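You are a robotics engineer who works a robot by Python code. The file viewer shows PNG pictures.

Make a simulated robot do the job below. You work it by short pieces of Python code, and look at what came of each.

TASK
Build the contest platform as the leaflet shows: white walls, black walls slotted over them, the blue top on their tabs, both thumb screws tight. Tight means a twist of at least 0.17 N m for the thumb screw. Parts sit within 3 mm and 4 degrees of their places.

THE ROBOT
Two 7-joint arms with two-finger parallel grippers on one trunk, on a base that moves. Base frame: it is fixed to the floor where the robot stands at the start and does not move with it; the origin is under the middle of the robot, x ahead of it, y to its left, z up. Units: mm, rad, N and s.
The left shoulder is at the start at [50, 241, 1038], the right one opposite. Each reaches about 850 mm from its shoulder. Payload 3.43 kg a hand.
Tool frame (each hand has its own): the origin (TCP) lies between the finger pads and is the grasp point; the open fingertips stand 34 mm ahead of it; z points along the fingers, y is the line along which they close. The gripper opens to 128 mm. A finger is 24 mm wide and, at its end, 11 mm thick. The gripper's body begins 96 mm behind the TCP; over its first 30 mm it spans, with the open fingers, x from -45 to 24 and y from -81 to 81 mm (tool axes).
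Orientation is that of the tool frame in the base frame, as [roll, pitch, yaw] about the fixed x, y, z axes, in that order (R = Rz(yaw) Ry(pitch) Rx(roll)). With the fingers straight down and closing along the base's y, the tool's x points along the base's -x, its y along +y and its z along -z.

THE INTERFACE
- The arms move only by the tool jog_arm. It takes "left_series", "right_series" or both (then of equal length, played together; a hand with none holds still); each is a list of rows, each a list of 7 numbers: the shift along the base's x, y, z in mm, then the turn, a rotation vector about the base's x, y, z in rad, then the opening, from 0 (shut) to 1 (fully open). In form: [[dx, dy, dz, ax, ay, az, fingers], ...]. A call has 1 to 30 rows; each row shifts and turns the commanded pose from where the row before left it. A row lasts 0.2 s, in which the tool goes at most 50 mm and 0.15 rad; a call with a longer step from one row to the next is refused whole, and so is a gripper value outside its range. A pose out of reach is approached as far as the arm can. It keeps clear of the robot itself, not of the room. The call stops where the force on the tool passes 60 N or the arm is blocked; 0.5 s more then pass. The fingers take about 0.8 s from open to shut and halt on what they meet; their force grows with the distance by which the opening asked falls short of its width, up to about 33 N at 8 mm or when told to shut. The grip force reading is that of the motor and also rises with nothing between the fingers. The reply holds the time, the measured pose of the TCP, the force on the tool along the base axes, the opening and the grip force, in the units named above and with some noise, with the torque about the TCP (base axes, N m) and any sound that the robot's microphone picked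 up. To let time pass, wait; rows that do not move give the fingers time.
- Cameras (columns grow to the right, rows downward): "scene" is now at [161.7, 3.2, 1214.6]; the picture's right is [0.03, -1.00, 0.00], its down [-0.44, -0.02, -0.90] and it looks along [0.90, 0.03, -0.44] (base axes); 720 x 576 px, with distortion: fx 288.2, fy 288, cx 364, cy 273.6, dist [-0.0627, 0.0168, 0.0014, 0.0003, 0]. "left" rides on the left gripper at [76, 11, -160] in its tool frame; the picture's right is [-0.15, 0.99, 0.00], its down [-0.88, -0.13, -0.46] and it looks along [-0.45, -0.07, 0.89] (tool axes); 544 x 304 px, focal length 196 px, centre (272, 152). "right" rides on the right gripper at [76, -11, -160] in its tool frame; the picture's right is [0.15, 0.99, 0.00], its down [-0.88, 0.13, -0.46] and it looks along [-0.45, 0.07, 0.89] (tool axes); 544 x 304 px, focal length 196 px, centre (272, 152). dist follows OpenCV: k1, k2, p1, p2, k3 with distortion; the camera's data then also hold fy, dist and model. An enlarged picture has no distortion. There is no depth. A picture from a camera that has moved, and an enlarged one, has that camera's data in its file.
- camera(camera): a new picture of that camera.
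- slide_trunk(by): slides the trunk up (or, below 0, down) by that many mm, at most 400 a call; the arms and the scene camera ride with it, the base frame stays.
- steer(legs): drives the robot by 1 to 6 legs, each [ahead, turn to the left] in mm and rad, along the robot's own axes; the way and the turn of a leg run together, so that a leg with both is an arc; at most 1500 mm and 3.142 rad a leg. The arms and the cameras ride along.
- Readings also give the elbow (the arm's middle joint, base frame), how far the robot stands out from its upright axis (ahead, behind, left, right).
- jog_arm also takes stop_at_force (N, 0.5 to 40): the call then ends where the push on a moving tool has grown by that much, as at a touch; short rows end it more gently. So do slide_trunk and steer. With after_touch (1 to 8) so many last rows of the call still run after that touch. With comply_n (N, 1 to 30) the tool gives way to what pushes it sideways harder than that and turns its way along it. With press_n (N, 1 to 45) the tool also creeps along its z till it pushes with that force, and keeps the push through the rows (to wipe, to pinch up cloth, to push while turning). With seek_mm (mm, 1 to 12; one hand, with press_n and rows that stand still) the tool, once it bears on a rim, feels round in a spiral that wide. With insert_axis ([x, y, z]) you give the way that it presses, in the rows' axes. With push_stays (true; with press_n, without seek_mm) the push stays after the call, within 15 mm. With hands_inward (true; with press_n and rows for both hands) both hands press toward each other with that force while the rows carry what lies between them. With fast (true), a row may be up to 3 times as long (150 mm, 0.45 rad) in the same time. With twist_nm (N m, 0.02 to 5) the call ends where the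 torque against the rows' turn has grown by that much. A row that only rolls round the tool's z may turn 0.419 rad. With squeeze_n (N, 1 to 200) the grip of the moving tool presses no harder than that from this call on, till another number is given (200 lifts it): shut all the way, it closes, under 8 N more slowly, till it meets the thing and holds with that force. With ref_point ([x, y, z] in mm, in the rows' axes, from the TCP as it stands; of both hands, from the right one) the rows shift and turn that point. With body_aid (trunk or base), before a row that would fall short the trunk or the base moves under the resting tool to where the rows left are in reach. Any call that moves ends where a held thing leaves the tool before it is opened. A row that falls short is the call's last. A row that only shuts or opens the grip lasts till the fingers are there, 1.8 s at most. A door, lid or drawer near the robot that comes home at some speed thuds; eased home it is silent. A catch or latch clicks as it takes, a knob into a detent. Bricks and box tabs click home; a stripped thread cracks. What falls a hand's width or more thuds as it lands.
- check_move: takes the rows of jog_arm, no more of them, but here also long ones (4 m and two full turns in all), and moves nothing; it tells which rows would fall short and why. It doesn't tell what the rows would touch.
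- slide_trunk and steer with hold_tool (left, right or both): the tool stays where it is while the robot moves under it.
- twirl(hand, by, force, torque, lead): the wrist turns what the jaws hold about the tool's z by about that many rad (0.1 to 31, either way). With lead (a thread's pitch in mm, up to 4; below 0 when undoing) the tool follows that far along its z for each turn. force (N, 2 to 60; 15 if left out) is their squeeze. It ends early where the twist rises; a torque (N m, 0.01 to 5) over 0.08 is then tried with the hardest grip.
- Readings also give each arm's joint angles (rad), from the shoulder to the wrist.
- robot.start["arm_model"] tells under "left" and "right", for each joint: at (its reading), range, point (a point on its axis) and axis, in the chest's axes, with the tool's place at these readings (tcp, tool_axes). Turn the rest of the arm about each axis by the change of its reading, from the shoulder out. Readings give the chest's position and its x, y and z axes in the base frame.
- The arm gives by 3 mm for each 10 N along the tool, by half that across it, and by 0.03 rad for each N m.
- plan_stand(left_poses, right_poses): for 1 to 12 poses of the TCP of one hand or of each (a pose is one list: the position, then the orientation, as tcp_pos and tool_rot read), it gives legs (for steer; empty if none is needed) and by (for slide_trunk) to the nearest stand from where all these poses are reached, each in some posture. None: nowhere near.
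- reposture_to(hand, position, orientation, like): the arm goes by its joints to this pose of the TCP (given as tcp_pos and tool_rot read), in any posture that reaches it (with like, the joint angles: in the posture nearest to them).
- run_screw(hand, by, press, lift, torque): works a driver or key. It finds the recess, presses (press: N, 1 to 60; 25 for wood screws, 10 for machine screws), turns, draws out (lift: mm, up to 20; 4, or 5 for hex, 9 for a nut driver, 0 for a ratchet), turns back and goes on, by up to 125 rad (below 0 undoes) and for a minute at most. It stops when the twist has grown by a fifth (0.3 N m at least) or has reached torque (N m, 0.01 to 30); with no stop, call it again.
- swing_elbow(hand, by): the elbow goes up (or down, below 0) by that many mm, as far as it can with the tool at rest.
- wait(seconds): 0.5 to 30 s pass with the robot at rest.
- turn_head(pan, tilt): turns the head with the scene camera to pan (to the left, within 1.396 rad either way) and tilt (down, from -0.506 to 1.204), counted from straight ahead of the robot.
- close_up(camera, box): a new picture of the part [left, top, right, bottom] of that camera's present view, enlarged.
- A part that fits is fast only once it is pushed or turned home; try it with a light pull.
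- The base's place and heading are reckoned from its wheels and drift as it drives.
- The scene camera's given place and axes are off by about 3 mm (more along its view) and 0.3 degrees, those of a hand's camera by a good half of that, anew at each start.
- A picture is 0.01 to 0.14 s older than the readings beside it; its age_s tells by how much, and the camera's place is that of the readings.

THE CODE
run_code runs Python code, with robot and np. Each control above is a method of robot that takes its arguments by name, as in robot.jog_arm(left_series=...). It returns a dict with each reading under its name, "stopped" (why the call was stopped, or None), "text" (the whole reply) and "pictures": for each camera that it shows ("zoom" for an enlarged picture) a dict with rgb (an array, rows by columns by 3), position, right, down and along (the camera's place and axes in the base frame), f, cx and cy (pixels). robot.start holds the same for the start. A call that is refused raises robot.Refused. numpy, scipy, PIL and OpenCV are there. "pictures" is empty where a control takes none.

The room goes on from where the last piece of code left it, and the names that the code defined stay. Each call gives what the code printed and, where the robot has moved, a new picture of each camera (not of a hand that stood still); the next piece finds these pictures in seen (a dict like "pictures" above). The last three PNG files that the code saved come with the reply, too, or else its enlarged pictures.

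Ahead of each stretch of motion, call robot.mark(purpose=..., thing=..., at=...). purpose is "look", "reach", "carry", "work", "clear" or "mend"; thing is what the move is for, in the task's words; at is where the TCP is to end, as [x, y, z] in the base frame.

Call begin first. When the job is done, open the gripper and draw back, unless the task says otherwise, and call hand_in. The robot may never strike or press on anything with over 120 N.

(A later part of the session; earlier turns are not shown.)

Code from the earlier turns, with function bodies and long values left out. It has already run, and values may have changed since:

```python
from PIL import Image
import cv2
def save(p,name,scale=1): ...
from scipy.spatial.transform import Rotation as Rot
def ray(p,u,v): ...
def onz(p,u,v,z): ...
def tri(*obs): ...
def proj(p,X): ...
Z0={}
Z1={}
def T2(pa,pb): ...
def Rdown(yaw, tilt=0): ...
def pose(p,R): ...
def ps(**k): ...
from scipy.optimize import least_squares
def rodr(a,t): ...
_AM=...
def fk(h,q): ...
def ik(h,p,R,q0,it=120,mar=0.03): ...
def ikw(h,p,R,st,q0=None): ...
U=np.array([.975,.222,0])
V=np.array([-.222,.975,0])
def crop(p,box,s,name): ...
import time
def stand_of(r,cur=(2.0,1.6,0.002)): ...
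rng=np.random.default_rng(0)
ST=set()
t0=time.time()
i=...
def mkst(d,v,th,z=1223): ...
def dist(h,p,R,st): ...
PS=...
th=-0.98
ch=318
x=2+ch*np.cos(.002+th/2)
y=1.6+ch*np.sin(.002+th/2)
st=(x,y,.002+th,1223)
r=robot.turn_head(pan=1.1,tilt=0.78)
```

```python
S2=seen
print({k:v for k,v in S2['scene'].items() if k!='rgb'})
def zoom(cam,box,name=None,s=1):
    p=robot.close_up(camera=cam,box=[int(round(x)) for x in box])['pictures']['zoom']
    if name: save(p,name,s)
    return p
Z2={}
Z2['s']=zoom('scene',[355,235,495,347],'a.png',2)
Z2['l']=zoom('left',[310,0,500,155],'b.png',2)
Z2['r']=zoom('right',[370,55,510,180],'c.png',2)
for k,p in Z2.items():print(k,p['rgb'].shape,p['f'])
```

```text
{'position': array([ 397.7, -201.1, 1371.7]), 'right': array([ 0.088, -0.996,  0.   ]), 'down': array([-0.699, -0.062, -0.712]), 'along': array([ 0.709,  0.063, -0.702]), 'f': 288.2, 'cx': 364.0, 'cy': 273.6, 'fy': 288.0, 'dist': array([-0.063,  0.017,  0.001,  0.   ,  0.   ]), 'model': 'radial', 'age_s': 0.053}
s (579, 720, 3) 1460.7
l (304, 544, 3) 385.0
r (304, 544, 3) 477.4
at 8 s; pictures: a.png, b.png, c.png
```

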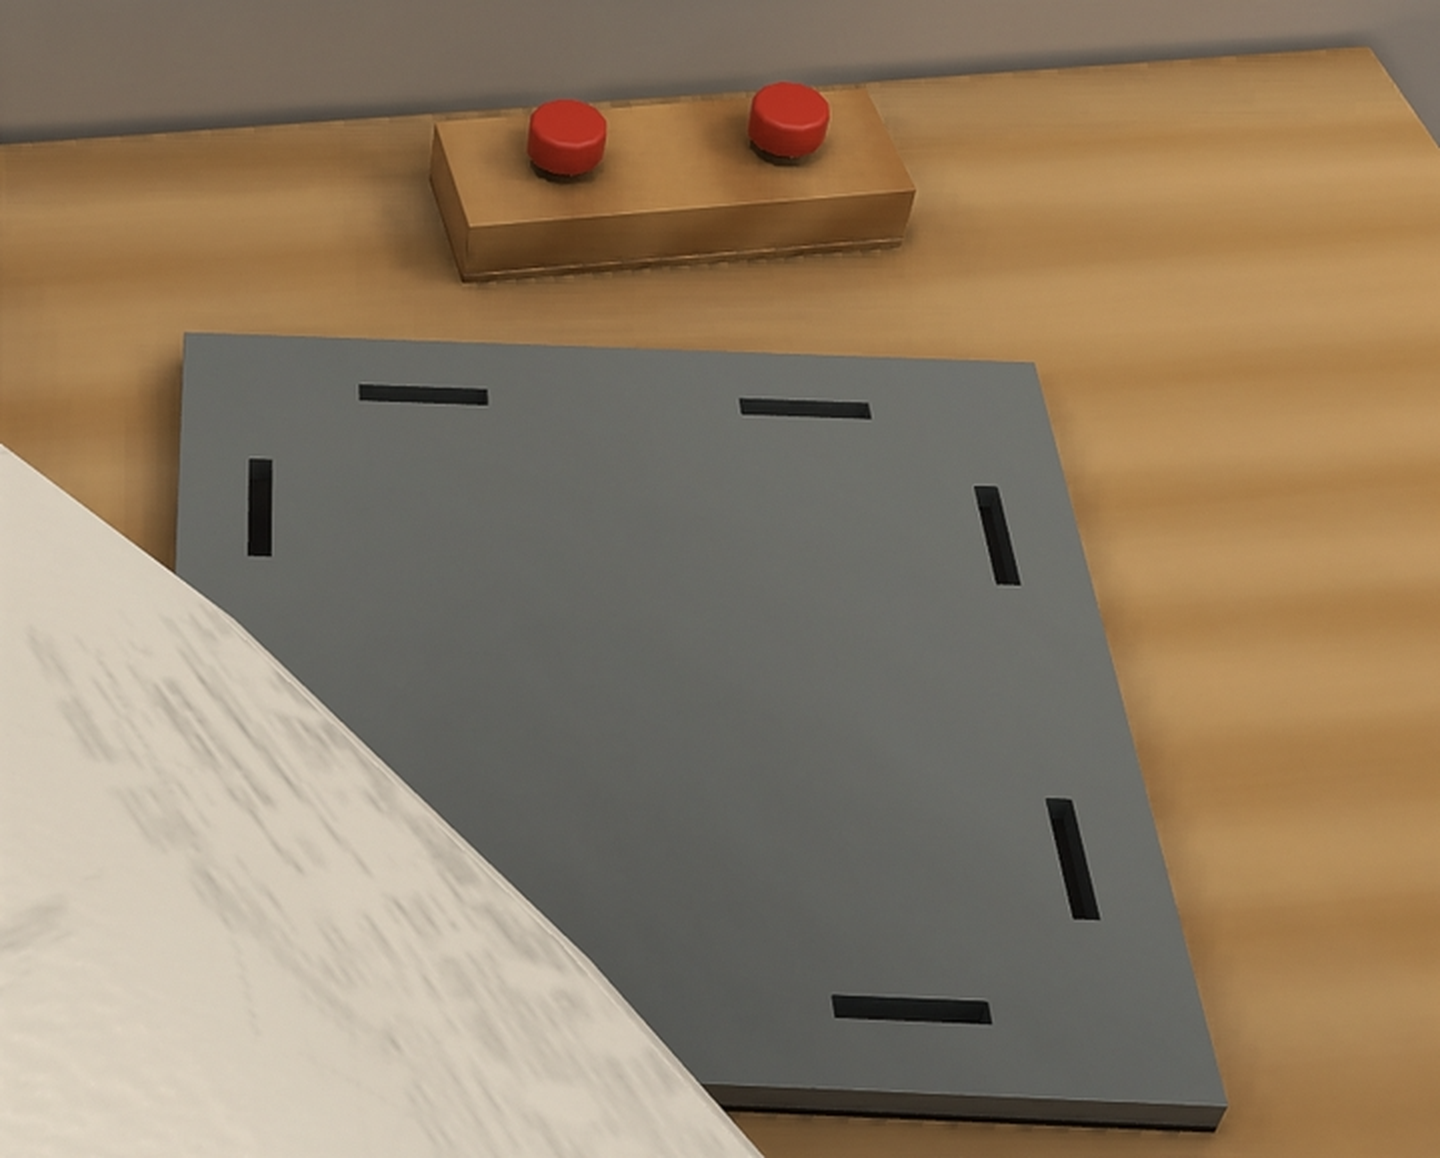

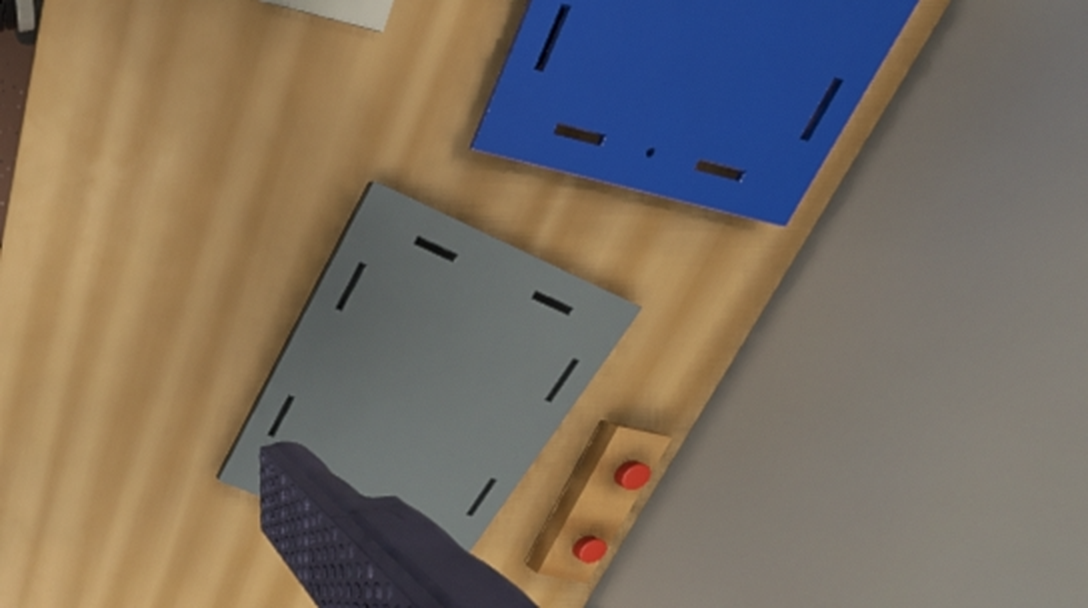

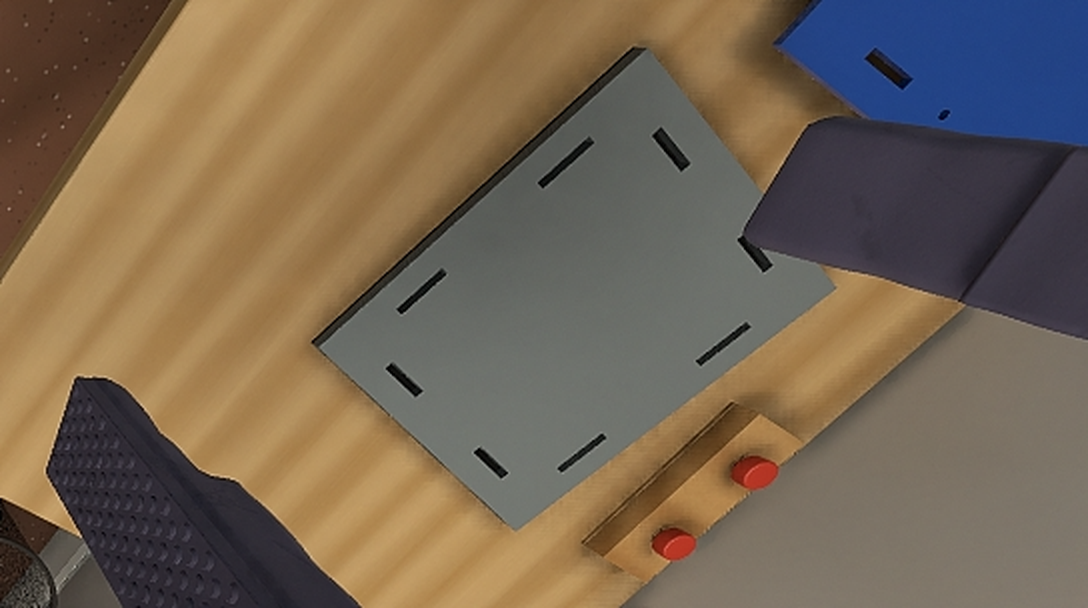

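```python
from scipy.ndimage import map_coordinates, gaussian_filter
def Tm(par,P):  # par: x,y,z,yaw[,rx,ry]
    R=Rot.from_euler('z',par[3])
    if len(par)>4: R=R*Rot.from_rotvec([par[4],par[5],0])
    return R.apply(np.array(P,float))+np.array(par[:3])
def fitpts(obs,par0,free=None):
    par0=np.array(par0,float);free=list(range(len(par0))) if free is None else free
    def res(x):
        par=par0.copy();par[free]=x
        return np.concatenate([(proj(p,Tm(par,P))-np.array(uv)).ravel() for p,P,uv in obs])
    s=least_squares(res,par0[free],x_scale=np.array([1,1,1,.01,.01,.01])[free]);par=par0.copy();par[free]=s.x
    return par,float(np.sqrt(np.mean(s.fun**2)))
def rect(cx,cy,hx,hy,z=0):
    c=[(cx-hx,cy-hy,z),(cx+hx,cy-hy,z),(cx+hx,cy+hy,z),(cx-hx,cy+hy,z)];return [(c[i],c[(i+1)%4]) for i in range(4)]
def plate_segs(a=102,b=55,hl=18.6,hw=3.2,H=125,outer=True):
    s=rect(0,0,H,H) if outer else []
    for i in(-1,1):
        for j in(-1,1): s+=rect(i*b,j*a,hl,hw)+rect(j*a,i*b,hw,hl)
    return s
def edges(p,segsW,w=4,step=4,thr=4,trim=2.5):
    g=gaussian_filter(p['rgb'].astype(float),(.7,.7,0));H,W=g.shape[:2];out=[]
    for k,(A,B) in enumerate(segsW):
        if min((A-p['position'])@p['along'],(B-p['position'])@p['along'])<20: continue
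        a,b=proj(p,[A,B]);L=np.linalg.norm(b-a)
        if L<2*trim+1:continue
        t=(b-a)/L;n=np.array([-t[1],t[0]]);ss=np.arange(-w,w+.01,.25)
        for s in np.linspace(trim,L-trim,max(1,min(400,int(L/step)))):
            c=a+s*t
            if not(w+2<c[0]<W-w-3 and w+2<c[1]<H-w-3):continue
            pr=0
            for o in(-1,0,1):
                q=c+o*t+ss[:,None]*n
                pr=pr+np.stack([map_coordinates(g[...,ch],[q[:,1]-.5,q[:,0]-.5],order=1) for ch in range(3)],1)/3
            d=np.linalg.norm(pr[4:]-pr[:-4],axis=1)/1.73;i=int(np.argmax(d))
            if d[i]<thr or i<2 or i>len(d)-3:continue
            lo,hi=max(0,i-5),min(len(d),i+6);ww=np.clip(d[lo:hi]-.5*d[i],0,None)
            out.append((k,c+n*(ss[2:-2][lo:hi]@ww/ww.sum())))
    return out
def fitedges(ps,model,x0,scale,ws=(5,3,2.5),thr=4,prior=None):
    # model(x)-> list of world segs
    x=np.array(x0,float)
    for w in ws:
        E=[edges(p,model(x),w,thr=thr) for p in ps]
        E=[(p,np.array([k for k,_ in e]),np.array([q for _,q in e])) for p,e in zip(ps,E) if len(e)]
        def res(y):
            sg=np.array(model(y));o=[]
            for p,K,Q in E:
                a=proj(p,sg[:,0])[K];b=proj(p,sg[:,1])[K];t=b-a;t/=np.linalg.norm(t,axis=1)[:,None]
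                o.append((Q-a)[:,0]*-t[:,1]+(Q-a)[:,1]*t[:,0])
            if prior is not None:o.append((y-np.array(x0))/np.array(prior))
            return np.concatenate(o)
        s=least_squares(res,x,x_scale=scale,loss='cauchy',f_scale=.4);x=s.x
    return x,float(np.median(np.abs(s.fun))),len(s.fun)
def W(par,segs): 
    s=np.array(segs,float);return Tm(par,s.reshape(-1,3)).reshape(-1,2,3)
def draw(p,segsW,name,s=2,col=(0,255,0),extra=None):
    im=cv2.resize(p['rgb'],None,fx=s,fy=s,interpolation=cv2.INTER_CUBIC).copy()
    for sg,c in [(segsW,col)]+([] if extra is None else [(extra,(255,0,255))]):
        for A,B in sg:
            if min((A-p['position'])@p['along'],(B-p['position'])@p['along'])<20: continue
            a,b=(proj(p,[A,B])*s-.5)*16
            if max(np.abs(a).max(),np.abs(b).max())<1e6: cv2.line(im,tuple(int(v) for v in a),tuple(int(v) for v in b),c,1,cv2.LINE_AA,4)
    Image.fromarray(im).save(name)
O={'s':([(125,125,0),(125,-125,0),(-125,-125,0),(55,102,0)],np.array([(184,332),(1034,363),(1227,1107),(260,507)])/2),
'l':([(-125,125,0),(125,125,0),(-125,-125,0),(102,-55,0)],np.array([(375,182),(641,307),(221,478),(481,497)])/2),
'r':([(-125,125,0),(125,125,0),(125,-125,0),(-125,-125,0)],np.array([(647,48),(836,288),(516,530),(318,346)])/2)}
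PSEG=plate_segs();BP={}
for k in 'slr':
    par,e=fitpts([(Z2[k],*O[k])],[914,-290,774,.06]);print(k,par,e)
    par,e,n=fitedges([Z2[k]],lambda x:W(x,PSEG),par,[1,1,1,.01]);print(k,par,round(par[3],4),e,n);BP[k]=par
x,e,n=fitedges([Z2['s']],lambda x:W(x[:6],plate_segs(*x[6:])),list(BP['s'])+[0,0,102,55,18.6,3.2],[1,1,1,.01,.01,.01,1,1,1,1]);print(x,e,n)
x,e,n=fitedges([Z0['base'],Z1['base']],lambda x:W(x[:6],plate_segs(*x[6:])),[914.5,-290.4,774,.061,0,0,102,55,18.6,3.2,125],[1,1,1,.01,.01,.01,1,1,1,1,1]);print(x,e,n)
print(tri((Z2['l'],650/2,152/2),(Z2['r'],944/2,115/2)),tri((Z2['l'],473/2,147/2),(Z2['r'],778/2,45/2)))
```

```text
s [ 908.608 -302.197  777.183    0.037] 0.3581769281046796
s [ 908.145 -302.295  777.783    0.037] 0.0365 0.14991068952090014 506
l [ 914.205 -304.441  763.421    0.048] 0.3303183492445713
l [ 910.979 -305.265  769.691    0.049] 0.0493 0.08969847922968954 188
r [ 913.646 -305.051  769.774    0.043] 0.15280878854384888
r [ 912.542 -305.769  772.217    0.044] 0.0444 0.06288350565268042 262
[ 909.038 -302.75   776.639    0.04     0.004   -0.003  102.055   55.04    18.632    3.303] 0.06057387786700641 512
[ 913.999 -290.347  774.253    0.063    0.004   -0.003  102.041   55.016   18.584    3.253  125.074] 0.11334475408958222 1041
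(array([ 936.141, -100.682,  801.359]), [1.61, 1.61]) (array([ 822.262, -146.841,  797.094]), [1.3, 1.3])
at 8 s; pictures: none, as the robot has not moved
```

```python
from scipy.interpolate import PchipInterpolator, CubicSpline
LAST=dict(r)
def upd(r):
    LAST.update({k:v for k,v in r.items()});return r
def cur(h): return np.array(LAST[h+'_tcp_pos'],float),Rot.from_euler('xyz',LAST[h+'_tool_rot'])
GR={'left':1.,'right':1.}
def path(h,wps,g=None,n=None,vmax=42,wmax=.13,start=None,gspan=(0,.8),pch=True):
    p0,R0=start or cur(h);P=[p0]+[np.array(w[0],float) for w in wps];Rs=[R0]
    for w in wps: Rs.append(Rs[-1] if w[1] is None else w[1])
    RV=np.array([(R*R0.inv()).as_rotvec() for R in Rs])
    d=[max(np.linalg.norm(P[i+1]-P[i])/vmax,(Rs[i+1]*Rs[i].inv()).magnitude()/wmax,1e-3) for i in range(len(wps))]
    s=np.r_[0,np.cumsum(d)];F=(PchipInterpolator if pch else CubicSpline)(s,np.c_[np.array(P),RV])
    ss=np.linspace(0,s[-1],400);Q=F(ss);c=np.r_[0,np.cumsum(np.maximum(np.maximum(np.linalg.norm(np.diff(Q[:,:3],axis=0),axis=1)/vmax,np.linalg.norm(np.diff(Q[:,3:],axis=0),axis=1)/wmax),1e-9))]
    if n is None:n=int(np.ceil(c[-1]+1.9))
    wt=np.ones(n)
    for i,f in enumerate((.4,.8)):
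        if i<n: wt[i]=min(wt[i],f)
    for i,f in enumerate((.25,.65)):
        if i<n: wt[-1-i]=min(wt[-1-i],f)
    fr=np.r_[0,np.cumsum(wt)]/wt.sum();Q=F(np.interp(fr*c[-1],c,ss));g0=GR[h];g=g0 if g is None else g;rows=[]
    for i in range(n):
        dr=(Rot.from_rotvec(Q[i+1,3:])*Rot.from_rotvec(Q[i,3:]).inv()).as_rotvec()
        rows.append([float(x) for x in np.r_[Q[i+1,:3]-Q[i,:3],dr,g0+(g-g0)*np.clip((fr[i+1]-gspan[0])/(gspan[1]-gspan[0]),0,1)]])
    return rows
def lean(R):
    # yaw and small tilt (base axes) of a fingers-down tool
    M=R.as_matrix();yaw=np.arctan2(-M[0,1],M[1,1]);return yaw,(R*Rdown(yaw).inv()).as_rotvec()[:2]
def show(h):
    p,R=cur(h);y,t=lean(R)
    print(h,p,'yaw %.4f'%y,'tilt',np.round(t,4),'F',LAST[h+'_contact_force'],'T',LAST[h+'_ft_torque'],'w',LAST[h+'_gripper_width'],'gf',LAST[h+'_finger_force'],'elb',LAST[h+'_elbow'])
def extra(r):
    for l in r['text'].split('\n'):
        if not l.startswith(('left_tcp','left_tool','left_contact_force:','left_ft','left_grip','left_finger','left_joint','left_elbow','right_tcp','right_tool','right_contact_force:','right_ft','right_grip','right_finger','right_joint','right_elbow','trunk travel','robot x','stands out','chest','head pan','time_s')):print('  |',l)
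def jog(left=None,right=None,**k):
    if left is not None:k['left_series']=[[float(x) for x in w] for w in left]
    if right is not None:k['right_series']=[[float(x) for x in w] for w in right]
    r=upd(robot.jog_arm(**k))
    for h,s in(('left',left),('right',right)):
        if s is not None:GR[h]=s[-1][6];show(h)
    if r['stopped']:print('STOPPED',r['stopped'])
    extra(r);return r
def chk(left=None,right=None):
    k={}
    if left is not None:k['left_series']=left
    if right is not None:k['right_series']=right
    t=robot.check_move(**k)['text'];print(t);return t
def old2new(X):
    X=np.array(X,float);return Rot.from_euler('z',-.021).apply(X-[914,-290.3,0])+[910.5,-304,0]
b=Z1['rack']
RK={}
for n,(u0,u1) in dict(B1=((163.5,562),(480,119)),W1=((390,548),(649,112)),B2=((614,539),(817,106))).items():
    A,B=[old2new(onz(b,u[0]/2,u[1]/2,971)) for u in (u0,u1)];RK[n]=(A+B)/2;print(n,RK[n],np.arctan2(*(B-A)[1::-1]),np.linalg.norm(B-A))
RK['W2']=old2new(onz(b,417,263.5,971))+125*np.array([np.cos(.109),np.sin(.109),0]);print(RK['W2'])
print('thick',np.linalg.norm(onz(b,378/2,548/2,971)-onz(b,401/2,547/2,971)))
rows=path('left',[([790,-110,1190],Rdown(-.45)),(RK['W2']+[-18,-2,70],Rdown(.109))],g=34/128,pch=False)
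print(len(rows));chk(left=rows)
```

```text
B1 [837.437 441.235 971.   ] 0.10945116318724714 251.09457543814918
W1 [843.87  383.818 971.   ] 0.10888405995940392 250.34542465989938
B2 [848.913 325.6   971.   ] 0.1101379583230897 251.03038837690758
[854.489 267.906 971.   ]
thick 5.975477201333153
21
left hand would fall short: row 8, 9, 10, 11, 12, 13, 14, 15, 16, 17, 18, 19, 20, 21 (row 8: joint 1, 6 at its end (1 is at the shoulder); short by 39.0 mm and 0.07 rad; another posture of the arm reaches the last pose; with body_aid the robot looks for a place from which the rows are in reach)
at 8 s; pictures: scene
```

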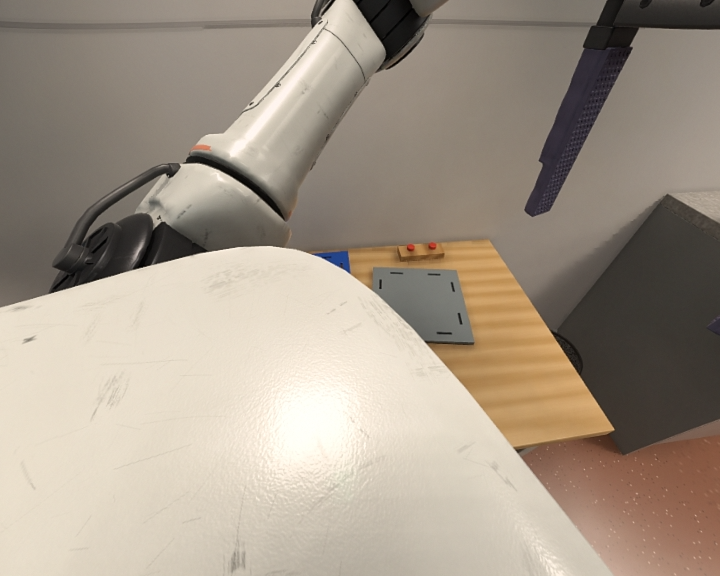

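```python
st=(279.5,-149.7,-1.0102,1222.9)
SH=np.array([st[0],st[1],st[3]])+Rot.from_euler('z',st[2]).apply([50,241,0]);print(SH)
def pol(a,rad,z): return np.array([SH[0]+rad*np.cos(a),SH[1]+rad*np.sin(a),z])
for rad in (420,500,560):
  for z in (1040,1120):
    rows=path('left',[(pol(-.7,rad,z+40),Rdown(-.5)),(pol(0,rad,z),Rdown(0)),(RK['W2']+[-18,-2,70],Rdown(.109))],g=34/128,pch=False,vmax=48)
    print(rad,z,len(rows),end=' ');chk(left=rows)
for n in ('W2','B1'):
  sols=[]
  for i in range(40):
    q0=rng.uniform(_AM['left']['rg'][:,0],_AM['left']['rg'][:,1])
    q,e,el=ikw('left',RK[n]+[-18,-2,0],Rdown(.109),st,q0)
    if e<2e-3: sols.append(np.r_[q,el])
  print(n);print(np.array(sorted(sols,key=lambda s:s[0])))
```

```text
[ 510.197  -63.909 1222.9  ]
420 1040 23 every row is in reach
420 1120 22 left hand would fall short: row 12, 13, 14, 15, 16, 17, 18, 19, 20, 21, 22 (row 12: joint 6 at its end (1 is at the shoulder); short by 31.0 mm and 0.052 rad; another posture of the arm reaches the last pose; with body_aid the robot looks for a place from which the rows are in reach)
500 1040 26 every row is in reach
500 1120 26 every row is in reach
560 1040 29 every row is in reach
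560 1120 29 every row is in reach
W2
[[  -1.122    2.105   -1.67     1.549   -1.81    -1.29    -1.443  811.838  -23.303 1285.755]
 [  -1.121    0.591    1.67     1.549    1.172   -1.899    0.032  552.295  225.471 1117.729]
 [  -1.115    0.592    1.672    1.549    1.166   -1.904    0.03   552.729  224.962 1116.513]
 [  -1.111    0.592    1.673    1.549    1.162   -1.907    0.028  553.17   224.532 1115.528]
 [  -1.036    2.11    -1.697    1.549    1.283    1.245    1.71   808.614  -19.51  1297.485]
 [  -0.643    2.149   -1.808    1.549    1.027    1.046    1.807  786.066    5.263 1348.187]
 [  -0.607    2.154   -1.817    1.548   -2.143   -1.029   -1.321  783.306    8.096 1352.561]
 [  -0.572    2.159   -1.825    1.549   -2.17    -1.012   -1.309  780.535   11.085 1356.612]
 [   0.044    2.276   -1.91     1.548   -2.832   -0.771   -0.9    712.773   80.731 1408.974]
 [   0.723    0.96     1.856    1.549    2.068    1.975    1.786  789.487  -10.192 1097.599]
 [   0.757    2.445   -1.849    1.549   -0.75     0.896    2.965  606.749  184.345 1382.969]
 [   0.826    0.976    1.834    1.549   -1.146   -1.92    -1.385  796.723  -16.695 1112.162]
 [   0.878    2.47    -1.823    1.548    2.242   -0.97    -0.092  590.418  199.752 1366.499]
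 [   1.11     1.012    1.763    1.549   -1.324   -1.766   -1.441  811.19   -29.034 1153.78 ]
 [   1.625    1.043    1.602    1.549   -1.6     -1.493   -1.471  819.426  -33.527 1229.677]
 [   1.881    1.042    1.517    1.549    1.408    1.361    1.683  815.86   -28.151 1266.291]
 [   2.04     1.035    1.465    1.549   -1.821   -1.28    -1.44   811.148  -22.408 1288.452]
 [   2.432    1.001    1.35     1.549    1.075    1.079    1.785  790.808    0.137 1340.14 ]
 [   2.704    0.962    1.288    1.549    0.858    0.947    1.892  768.788   23.477 1371.503]
 [   2.937    0.919    1.251    1.55     0.623    0.847    2.032  744.243   48.725 1393.555]]
B1
[[  -1.122    0.866    2.131    0.654    0.65    -1.811   -0.712  627.177  214.896 1151.006]
 [  -1.122    0.866    2.131    0.654    0.65    -1.811   -0.712  627.19   214.892 1151.012]
 [  -1.122    0.866    2.131    0.654    0.65    -1.811   -0.712  627.193  214.891 1151.014]
 [  -0.885    1.376   -2.535    0.654   -1.267   -1.645   -1.227  731.29   152.127 1190.659]
 [  -0.884    1.377   -2.535    0.655   -1.269   -1.645   -1.228  731.465  151.955 1190.703]
 [   1.005    1.764    2.535    0.655   -1.96    -1.412   -1.218  729.636  154.87  1246.945]
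 [   1.006    1.765    2.536    0.654    1.179    1.411    1.925  729.421  155.081 1246.977]
 [   1.007    1.765    2.533    0.653   -1.961   -1.412   -1.217  729.488  155.023 1246.893]
 [   1.072    2.185   -2.414    0.653    2.826   -1.227   -0.809  649.106  205.835 1290.183]
 [   1.4      1.715    1.899    0.653   -1.712   -1.494   -1.239  734.069  151.635 1227.235]
 [   1.58     2.35    -1.644    0.653   -1.521    1.525    2.562  600.629  233.395 1219.655]
 [   1.629    1.709    1.574    0.654   -1.614   -1.528   -1.242  734.813  150.87  1219.126]
 [   1.679    2.351   -1.505    0.655    1.411   -1.597   -0.582  600.795  232.645 1202.271]
 [   1.757    2.343   -1.393    0.653    1.243   -1.653   -0.597  603.88   230.443 1188.856]
 [   1.91     2.313   -1.174    0.653    0.908   -1.752   -0.65   614.751  222.972 1165.044]
 [   1.923    2.309   -1.155    0.653   -2.263    1.759    2.484  616.018  222.136 1163.24 ]
 [   2.361    1.807    0.361    0.654   -1.123   -1.691   -1.209  727.371  154.153 1179.566]
 [   2.369    1.813    0.334    0.653   -1.103   -1.697   -1.206  726.614  154.622 1178.162]
 [   2.373    1.812    0.334    0.656    2.035    1.696    1.934  726.935  154.305 1178.172]
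 [   2.374    1.813    0.329    0.656    2.038    1.697    1.934  726.821  154.369 1177.93 ]
 [   2.386    1.823    0.286    0.656    2.07     1.706    1.939  725.736  154.968 1175.69 ]
 [   2.395    1.835    0.24     0.653    2.109    1.718    1.947  724.079  156.021 1173.118]]
at 8 s; pictures: scene
```

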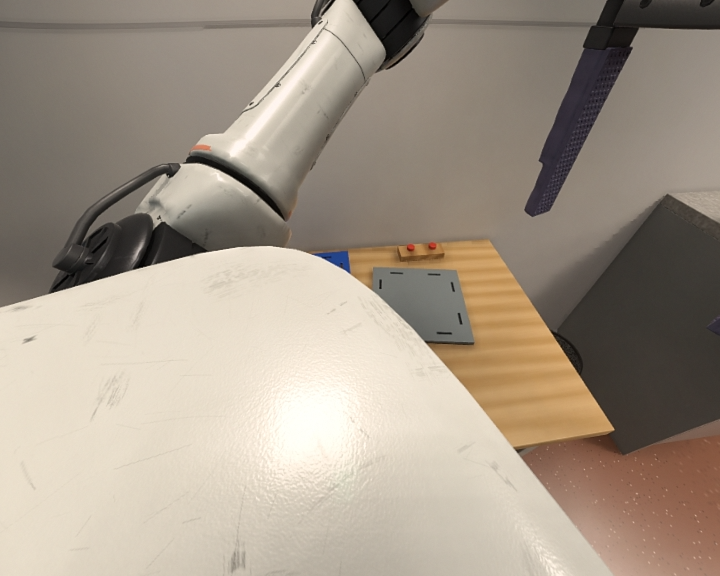

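```python
rows=path('left',[(pol(-.7,450,1130),Rdown(-.5)),(pol(0,465,1075),Rdown(-.05)),(RK['W2']+[-18,-2,70],Rdown(.109))],g=34/128,pch=False,vmax=46)
if 'every row' in chk(left=rows):
    robot.mark(purpose='reach',thing='white wall',at=[836,266,952])
    jog(left=rows);print(LAST['left_joint angles'],LAST['chest position'])
```

```text
every row is in reach
left [ 836.1  266.3 1041.3] yaw 0.1086 tilt [-0.     0.004] F [0.5, -0.7, -0.4] T [-0.01, -0.02, -0.05] w 34.9 gf 0.1 elb [543.2, 251.6, 1226.3]
  | left joints allow a turn about the tool's z of: [2.967, -2.793]
[1.574, 2.543, -1.403, 1.534, 1.562, -1.745, 0.11] [279.3, -149.4, 1225.6]
at 13 s; pictures: scene, left
```

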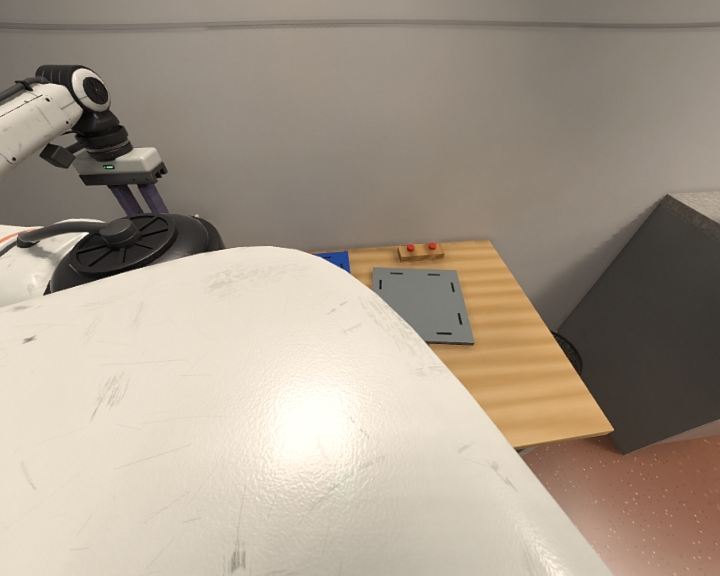

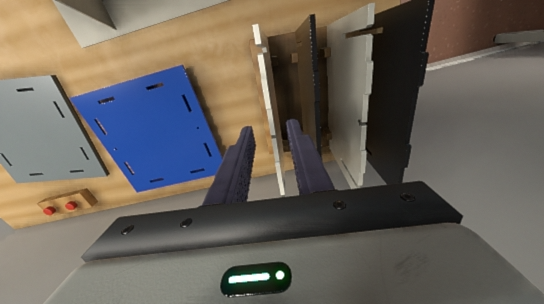

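```python
S3=seen;Z3={}
Z3['w']=zoom('left',[220,0,440,200],'a.png',2.5)
Z3['w1']=zoom('left',[240,0,420,100],'b.png',2.5)
Z3['w2']=zoom('left',[240,95,420,195],'c.png',2.5)
Z3['blue']=zoom('left',[60,55,230,200])
Z3['base']=zoom('left',[0,65,130,195])
Z3['b1']=zoom('left',[320,0,500,100]);Z3['b2']=zoom('left',[320,90,500,190])
```

```text
at 13 s; pictures: a.png, b.png, c.png
```

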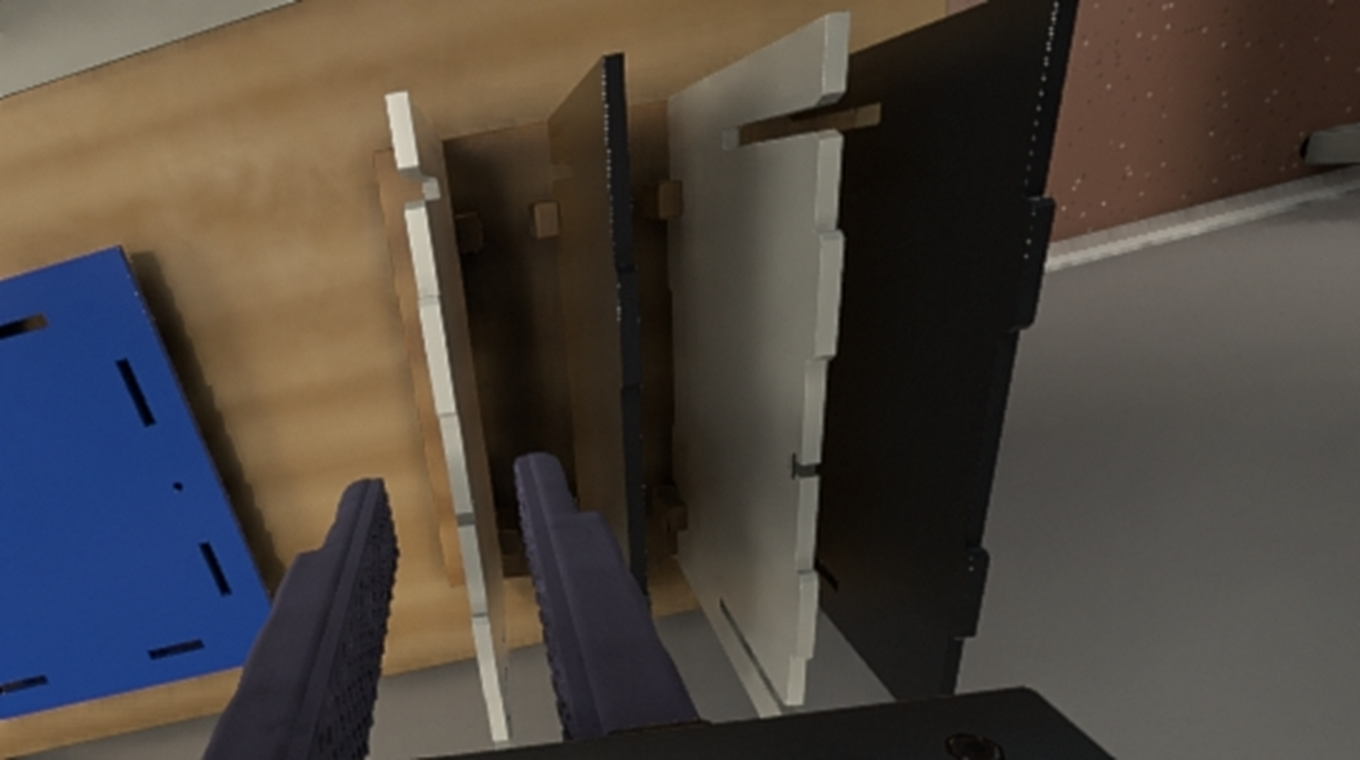

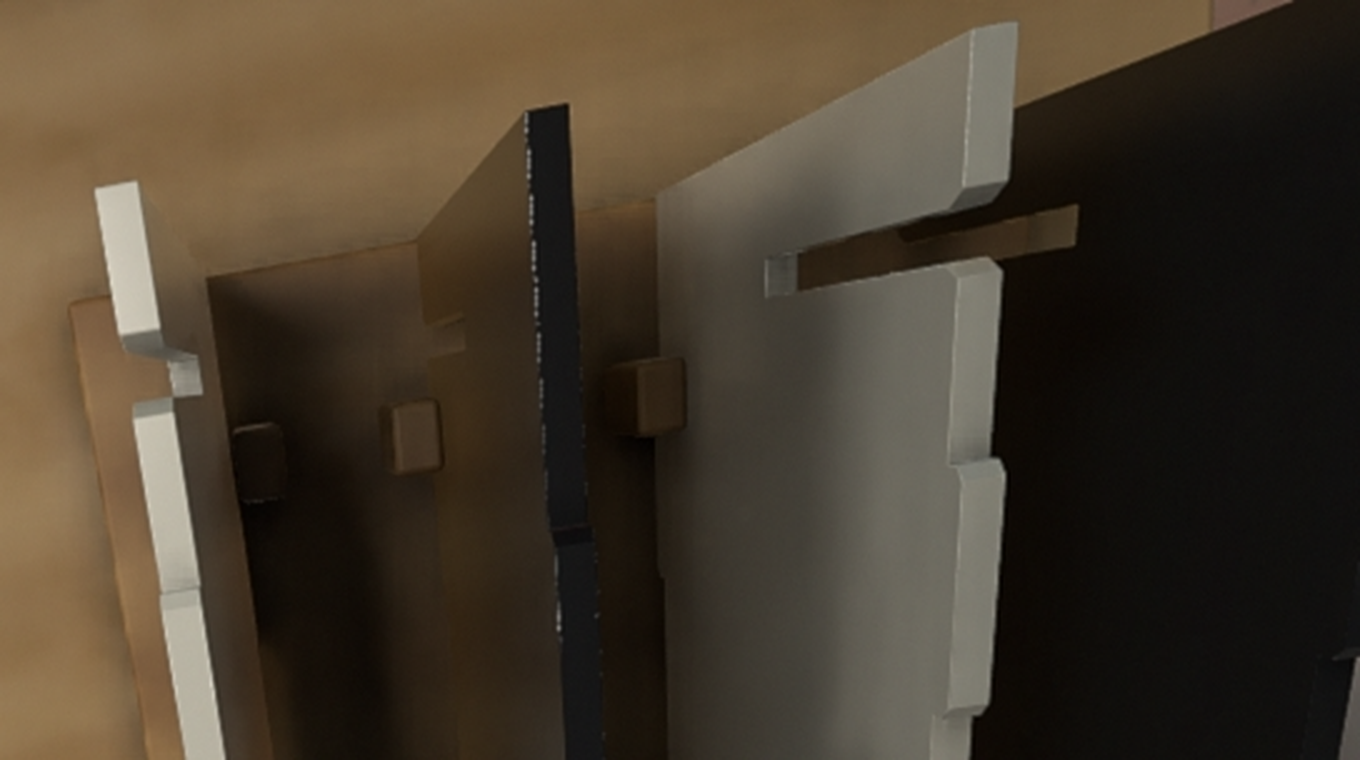

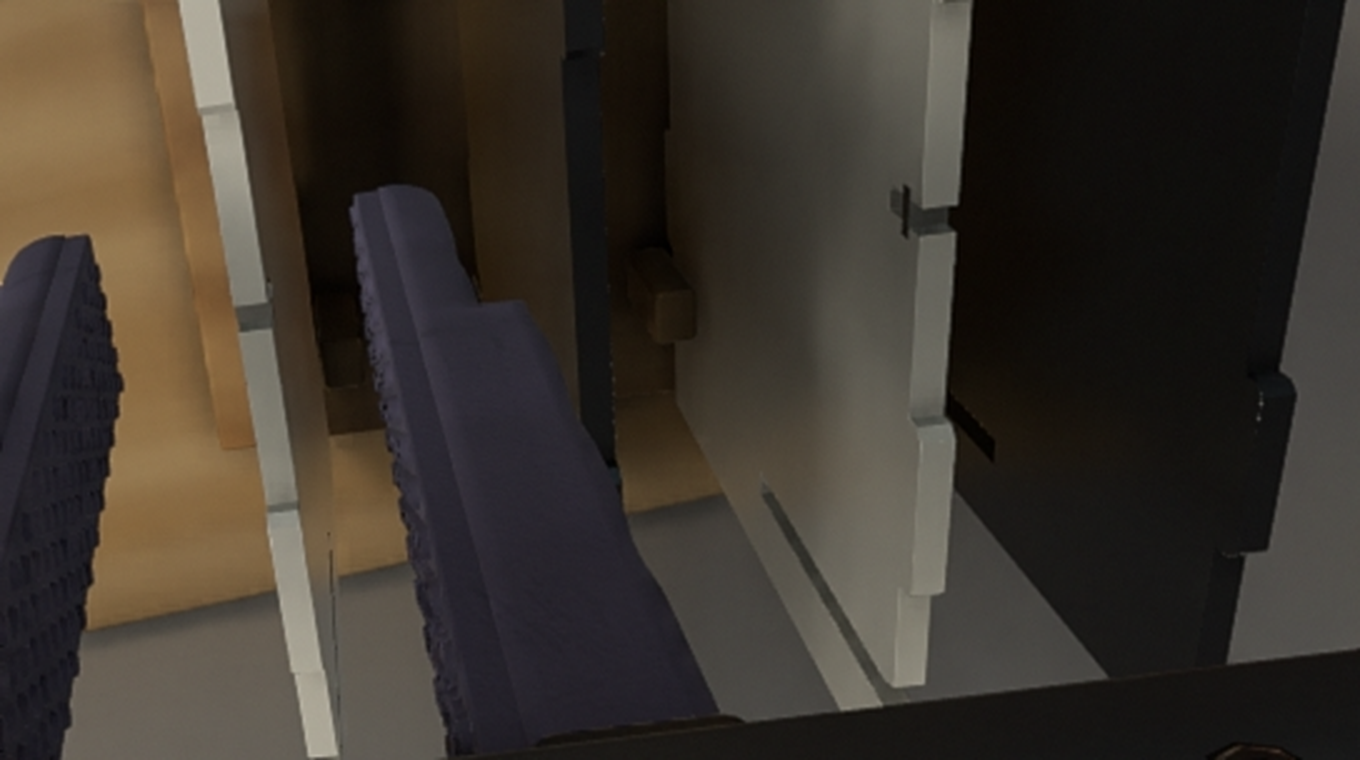

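```python
w1,w2=Z3['w1'],Z3['w2']
A=lambda *a:np.array(a,float)/2.5
par,e=fitpts([(w1,[(-125,-3,0),(-125,3,0)],A((95,188),(137,181))),(w2,[(125,-3,0),(125,3,0),(0,0,0)],A((309,757),(338,754),(255,317)))],[854,268,971,.109]);print('W2',par,e);PW2=par
par,e=fitpts([(w1,[(-125,-3,0),(-125,3,0)],A((973,29),(1018,22))),(w2,[(0,0,0)],A((938,219),))],[844,384,971,.109]);print('W1',par,e);PW1=par
def onplane(p,u,v,par,y):
    o,d=ray(p,u,v);R=Rot.from_euler('z',par[3]);o=R.inv().apply(o-par[:3]);d=R.inv().apply(d);return o+d*(y-o[1])/d[1]
def loc(par,X): return Rot.from_euler('z',par[3]).inv().apply(np.array(X)-par[:3])
for n,(p,uv) in dict(sb1=(w1,(765,258)),sb2=(w1,(765,297)),ch1=(w1,(962,190)),ch1b=(w1,(951,212)),ch2=(w1,(957,278)),ch2b=(w1,(947,264)),bot=(w1,(658,194)),tab0=(w1,(948,465)),tab1=(w1,(960,478)),tab2=(w1,(948,708)),botfar=(w2,(676,402)),nut1=(w2,(905,184)),nut2=(w2,(905,238)),sl=(w2,(890,190))).items(): print(n,onplane(p,uv[0]/2.5,uv[1]/2.5,PW1,-3))
for n,(p,uv) in dict(a=(w1,(95,188)),b=(w1,(137,181)),c=(w1,(121,336)),d=(w1,(160,330)),e=(w1,(135,420)),f=(w1,(174,414)),B2a=(w1,(526,111)),B2b=(w1,(569,104)),g=(w2,(236,306)),h=(w2,(240,332))).items(): print(n,loc(PW2,onz(p,uv[0]/2.5,uv[1]/2.5,PW2[2])))
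par,e,n=fitedges([Z3['base']],lambda x:W(x,PSEG),[911,-304,773,.044],[1,1,1,.01],ws=(6,4,2.5));print('base',par,e,n)
draw(Z3['base'],W(par,PSEG),'a.png')
l=S3['left']
par,e=fitpts([(l,[(-125,-125,0),(-125,125,0),(125,-125,0)],[(71,97.5),(183,65),(137,192)])],[920,0,800,.2]);print(par,e)
par,e,n=fitedges([Z3['blue']],lambda x:W(x,PSEG),par,[1,1,1,.01],ws=(4,3,2.5));print('blue',par,e,n);BLUE=par
draw(Z3['blue'],W(par,PSEG),'b.png')
print('prop',onz(l,82,48,762),onz(l,228,0,762))
```

```text
W2 [857.701 265.596 938.903   0.112] 8.70099050697412
W1 [846.339 382.677 963.31    0.111] 0.30979779445151695
sb1 [-105.315   -3.     -85.479]
sb2 [-98.879  -3.    -85.319]
ch1 [-107.169   -3.      -0.193]
ch1b [-104.905   -3.      -3.364]
ch2 [-96.726  -3.     -0.177]
ch2b [-98.667  -3.     -3.749]
bot [-123.782   -3.    -164.255]
tab0 [-72.869  -3.      0.416]
tab1 [-71.315  -3.      4.716]
tab2 [-38.894  -3.      5.464]
botfar [ 114.733   -3.    -165.837]
nut1 [-4.426 -3.    -6.744]
nut2 [ 4.953 -3.    -5.565]
sl [ -1.357  -3.    -12.973]
a [-126.219   -3.284    0.   ]
b [-126.139    3.088    0.   ]
c [-106.537   -3.073    0.   ]
d [-106.427    3.066    0.   ]
e [-94.675  -3.065   0.   ]
f [-94.583   3.215   0.   ]
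B2a [-126.043   61.055    0.   ]
B2b [-125.943   67.33     0.   ]
g [ 9.355 -2.853  0.   ]
h [14.774 -2.911  0.   ]
base [ 915.533 -305.471  772.813    0.046] 0.17212116097036767 274
[923.996   1.247 792.353   0.206] 0.10297819569841475
blue [923.518   1.673 795.653   0.212] 0.15819482744815527 322
prop [ 738.582 -107.074  762.   ] [673.835 192.889 762.   ]
at 13 s; pictures: a.png, b.png
```

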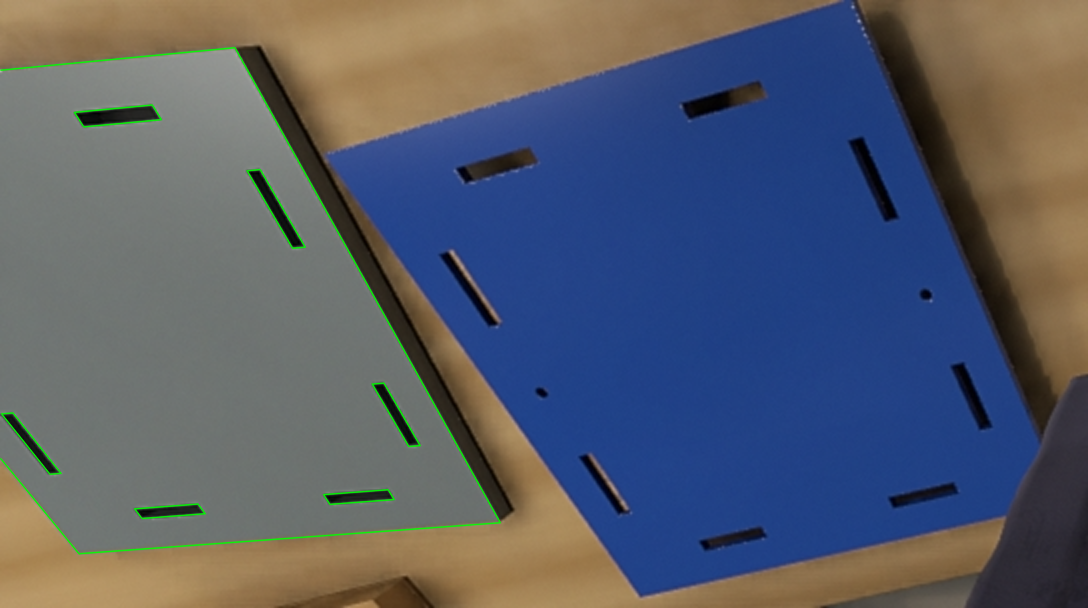

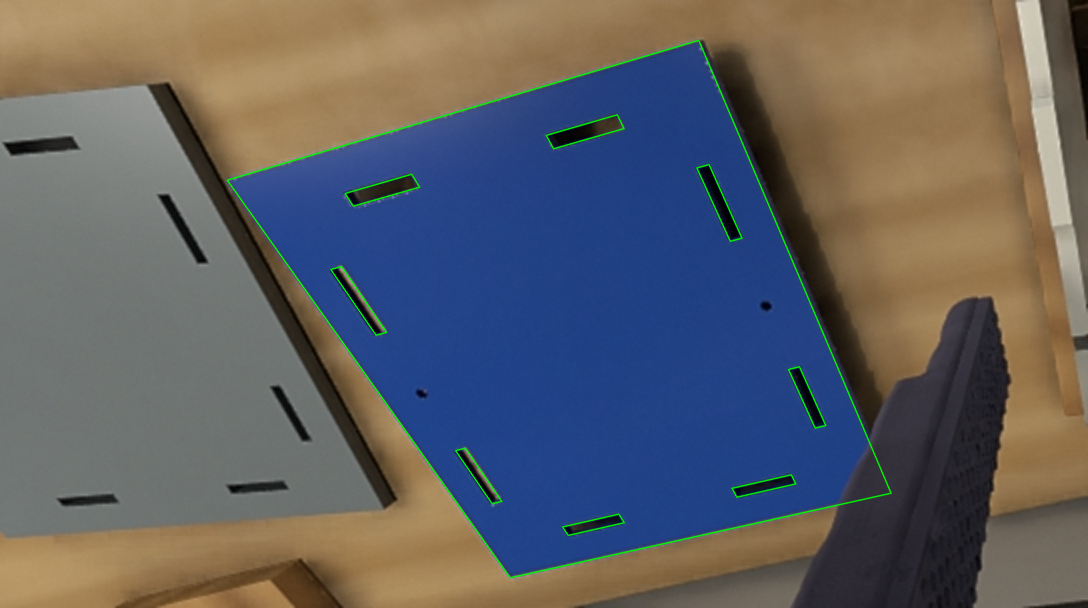

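```python
def topsegs(white,t=3,th=5.5):
    s=[]
    iv=[(-125,-107.3,0),(-96.7,-73,0),(-71,-39,th),(-37,-2.5,0),(2.5,37,0),(39,71,th),(73,96.7,0),(107.3,125,0)] if white else [(-125,-73,0),(-71,-39,th),(-37,37,0),(39,71,th),(73,125,0)]
    for a,b,z in iv:
        for y in(-t,t): s.append(((a,y,z),(b,y,z)))
    for x in(-125,125): s.append(((x,-t,0),(x,t,0)))
    return s
par,e=fitpts([(w1,[(-125,-3,0),(-125,3,0)],A((95,188),(137,181))),(w2,[(0,0,0)],A((255,317),)),(Z3['w'],[(125,0,0)],A((501,740),))],[854,268,971,.109]);print('W2',par,e);PW2=par
x,e,n=fitedges([w1,w2,Z3['w']],lambda x:W(x[:4],topsegs(1,x[4])),list(PW2)+[3],[1,1,1,.01,1],ws=(2.5,2));print(x,e,n);PW2=x[:4]
x,e,n=fitedges([w1,w2,Z3['w']],lambda x:W(x[:4],topsegs(1,x[4],x[5])),list(PW1)+[3,5.5],[1,1,1,.01,1,1],ws=(2.5,2));print(x,e,n);PW1=x[:4]
for n,(p,uv) in dict(c=(w1,(121,336)),d=(w1,(160,330)),e=(w1,(135,420)),f=(w1,(174,414)),B2a=(w1,(526,111)),B2b=(w1,(569,104)),W1a=(w1,(973,29)),W1b=(w1,(1018,22))).items(): print(n,loc(PW2,onz(p,uv[0]/2.5,uv[1]/2.5,PW2[2])))
for h in (170,180,190):
  print(h,[loc(PW2,onz(w1,u/2.5,v/2.5,PW2[2]-h)) for u,v in((207,277),(416,241),(658,194))],[loc(PW2,onz(w1,u/2.5,v/2.5,PW2[2]-h/2)) for u,v in((200,375),(765,277))])
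```

```text
W2 [858.64  266.69  954.269   0.113] 6.254355511760639
[753.336 201.043   2.183   0.112  15.121] 0.14870850495511334 292
[835.049 410.983 895.616   0.112   4.038   6.96 ] 0.13221783181389224 361
c [-35.407 -13.35    0.   ]
d [-34.905  14.672   0.   ]
e [ 18.735 -13.319   0.   ]
f [19.158 15.345  0.   ]
B2a [-124.405  279.37     0.   ]
B2b [-123.945  308.014    0.   ]
W1a [-124.731  571.859    0.   ]
W1b [-124.083  600.694    0.   ]
170 [array([ -72.877,   50.815, -170.   ]), array([ -72.21 ,  218.025, -170.   ]), array([ -74.992,  407.779, -170.   ])] [array([ -4.028,  36.02 , -85.   ]), array([ -4.416, 464.383, -85.   ])]
180 [array([ -73.522,   50.697, -180.   ]), array([ -72.85 ,  219.127, -180.   ]), array([ -75.653,  410.268, -180.   ])] [array([ -4.104,  35.899, -90.   ]), array([ -4.493, 465.93 , -90.   ])]
190 [array([ -74.168,   50.578, -190.   ]), array([ -73.491,  220.23 , -190.   ]), array([ -76.314,  412.756, -190.   ])] [array([ -4.18 ,  35.779, -95.   ]), array([ -4.571, 467.476, -95.   ])]
at 13 s; pictures: none, as the robot has not moved
```

```python
PW2=np.array([857,266,964,.111]);w=Z3['w']
for n,(p,uv) in dict(a=(w1,(116,184.5)),a_=(w,(396,93)),c=(w1,(140,333)),e=(w1,(154,417)),t=(w1,(180,592)),t2=(w2,(215,106)),m=(w2,(255,317)),m_=(w,(465,519)),t3=(w2,(283,508)),t4=(w2,(308,673)),far=(w,(501,740)),B2=(w1,(547.5,107.5)),W1=(w1,(995,25.5)),W1m=(w2,(938,219)),W1f=(w2,(909,686))).items(): print(n,loc(PW2,onz(p,uv[0]/2.5,uv[1]/2.5,PW2[2])))
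draw(w,W(PW2,topsegs(1)),'a.png',2.5)
Z3['w3']=zoom('left',[240,150,330,200],'b.png',2.5)
```

```text
a [-122.586    0.719    0.   ]
a_ [-122.501    0.636    0.   ]
c [-104.781    0.749    0.   ]
e [-94.06    0.828   0.   ]
t [-70.135   0.531   0.   ]
t2 [-34.837   0.238   0.   ]
m [2.517 1.266 0.   ]
m_ [2.403 0.879 0.   ]
t3 [40.871  0.832  0.   ]
t4 [78.418  0.563  0.   ]
far [99.225  1.148  0.   ]
B2 [-122.467   58.87     0.   ]
W1 [-122.58   116.785    0.   ]
W1m [  2.086 116.862   0.   ]
W1f [ 99.105 116.977   0.   ]
at 13 s; pictures: a.png, b.png
```

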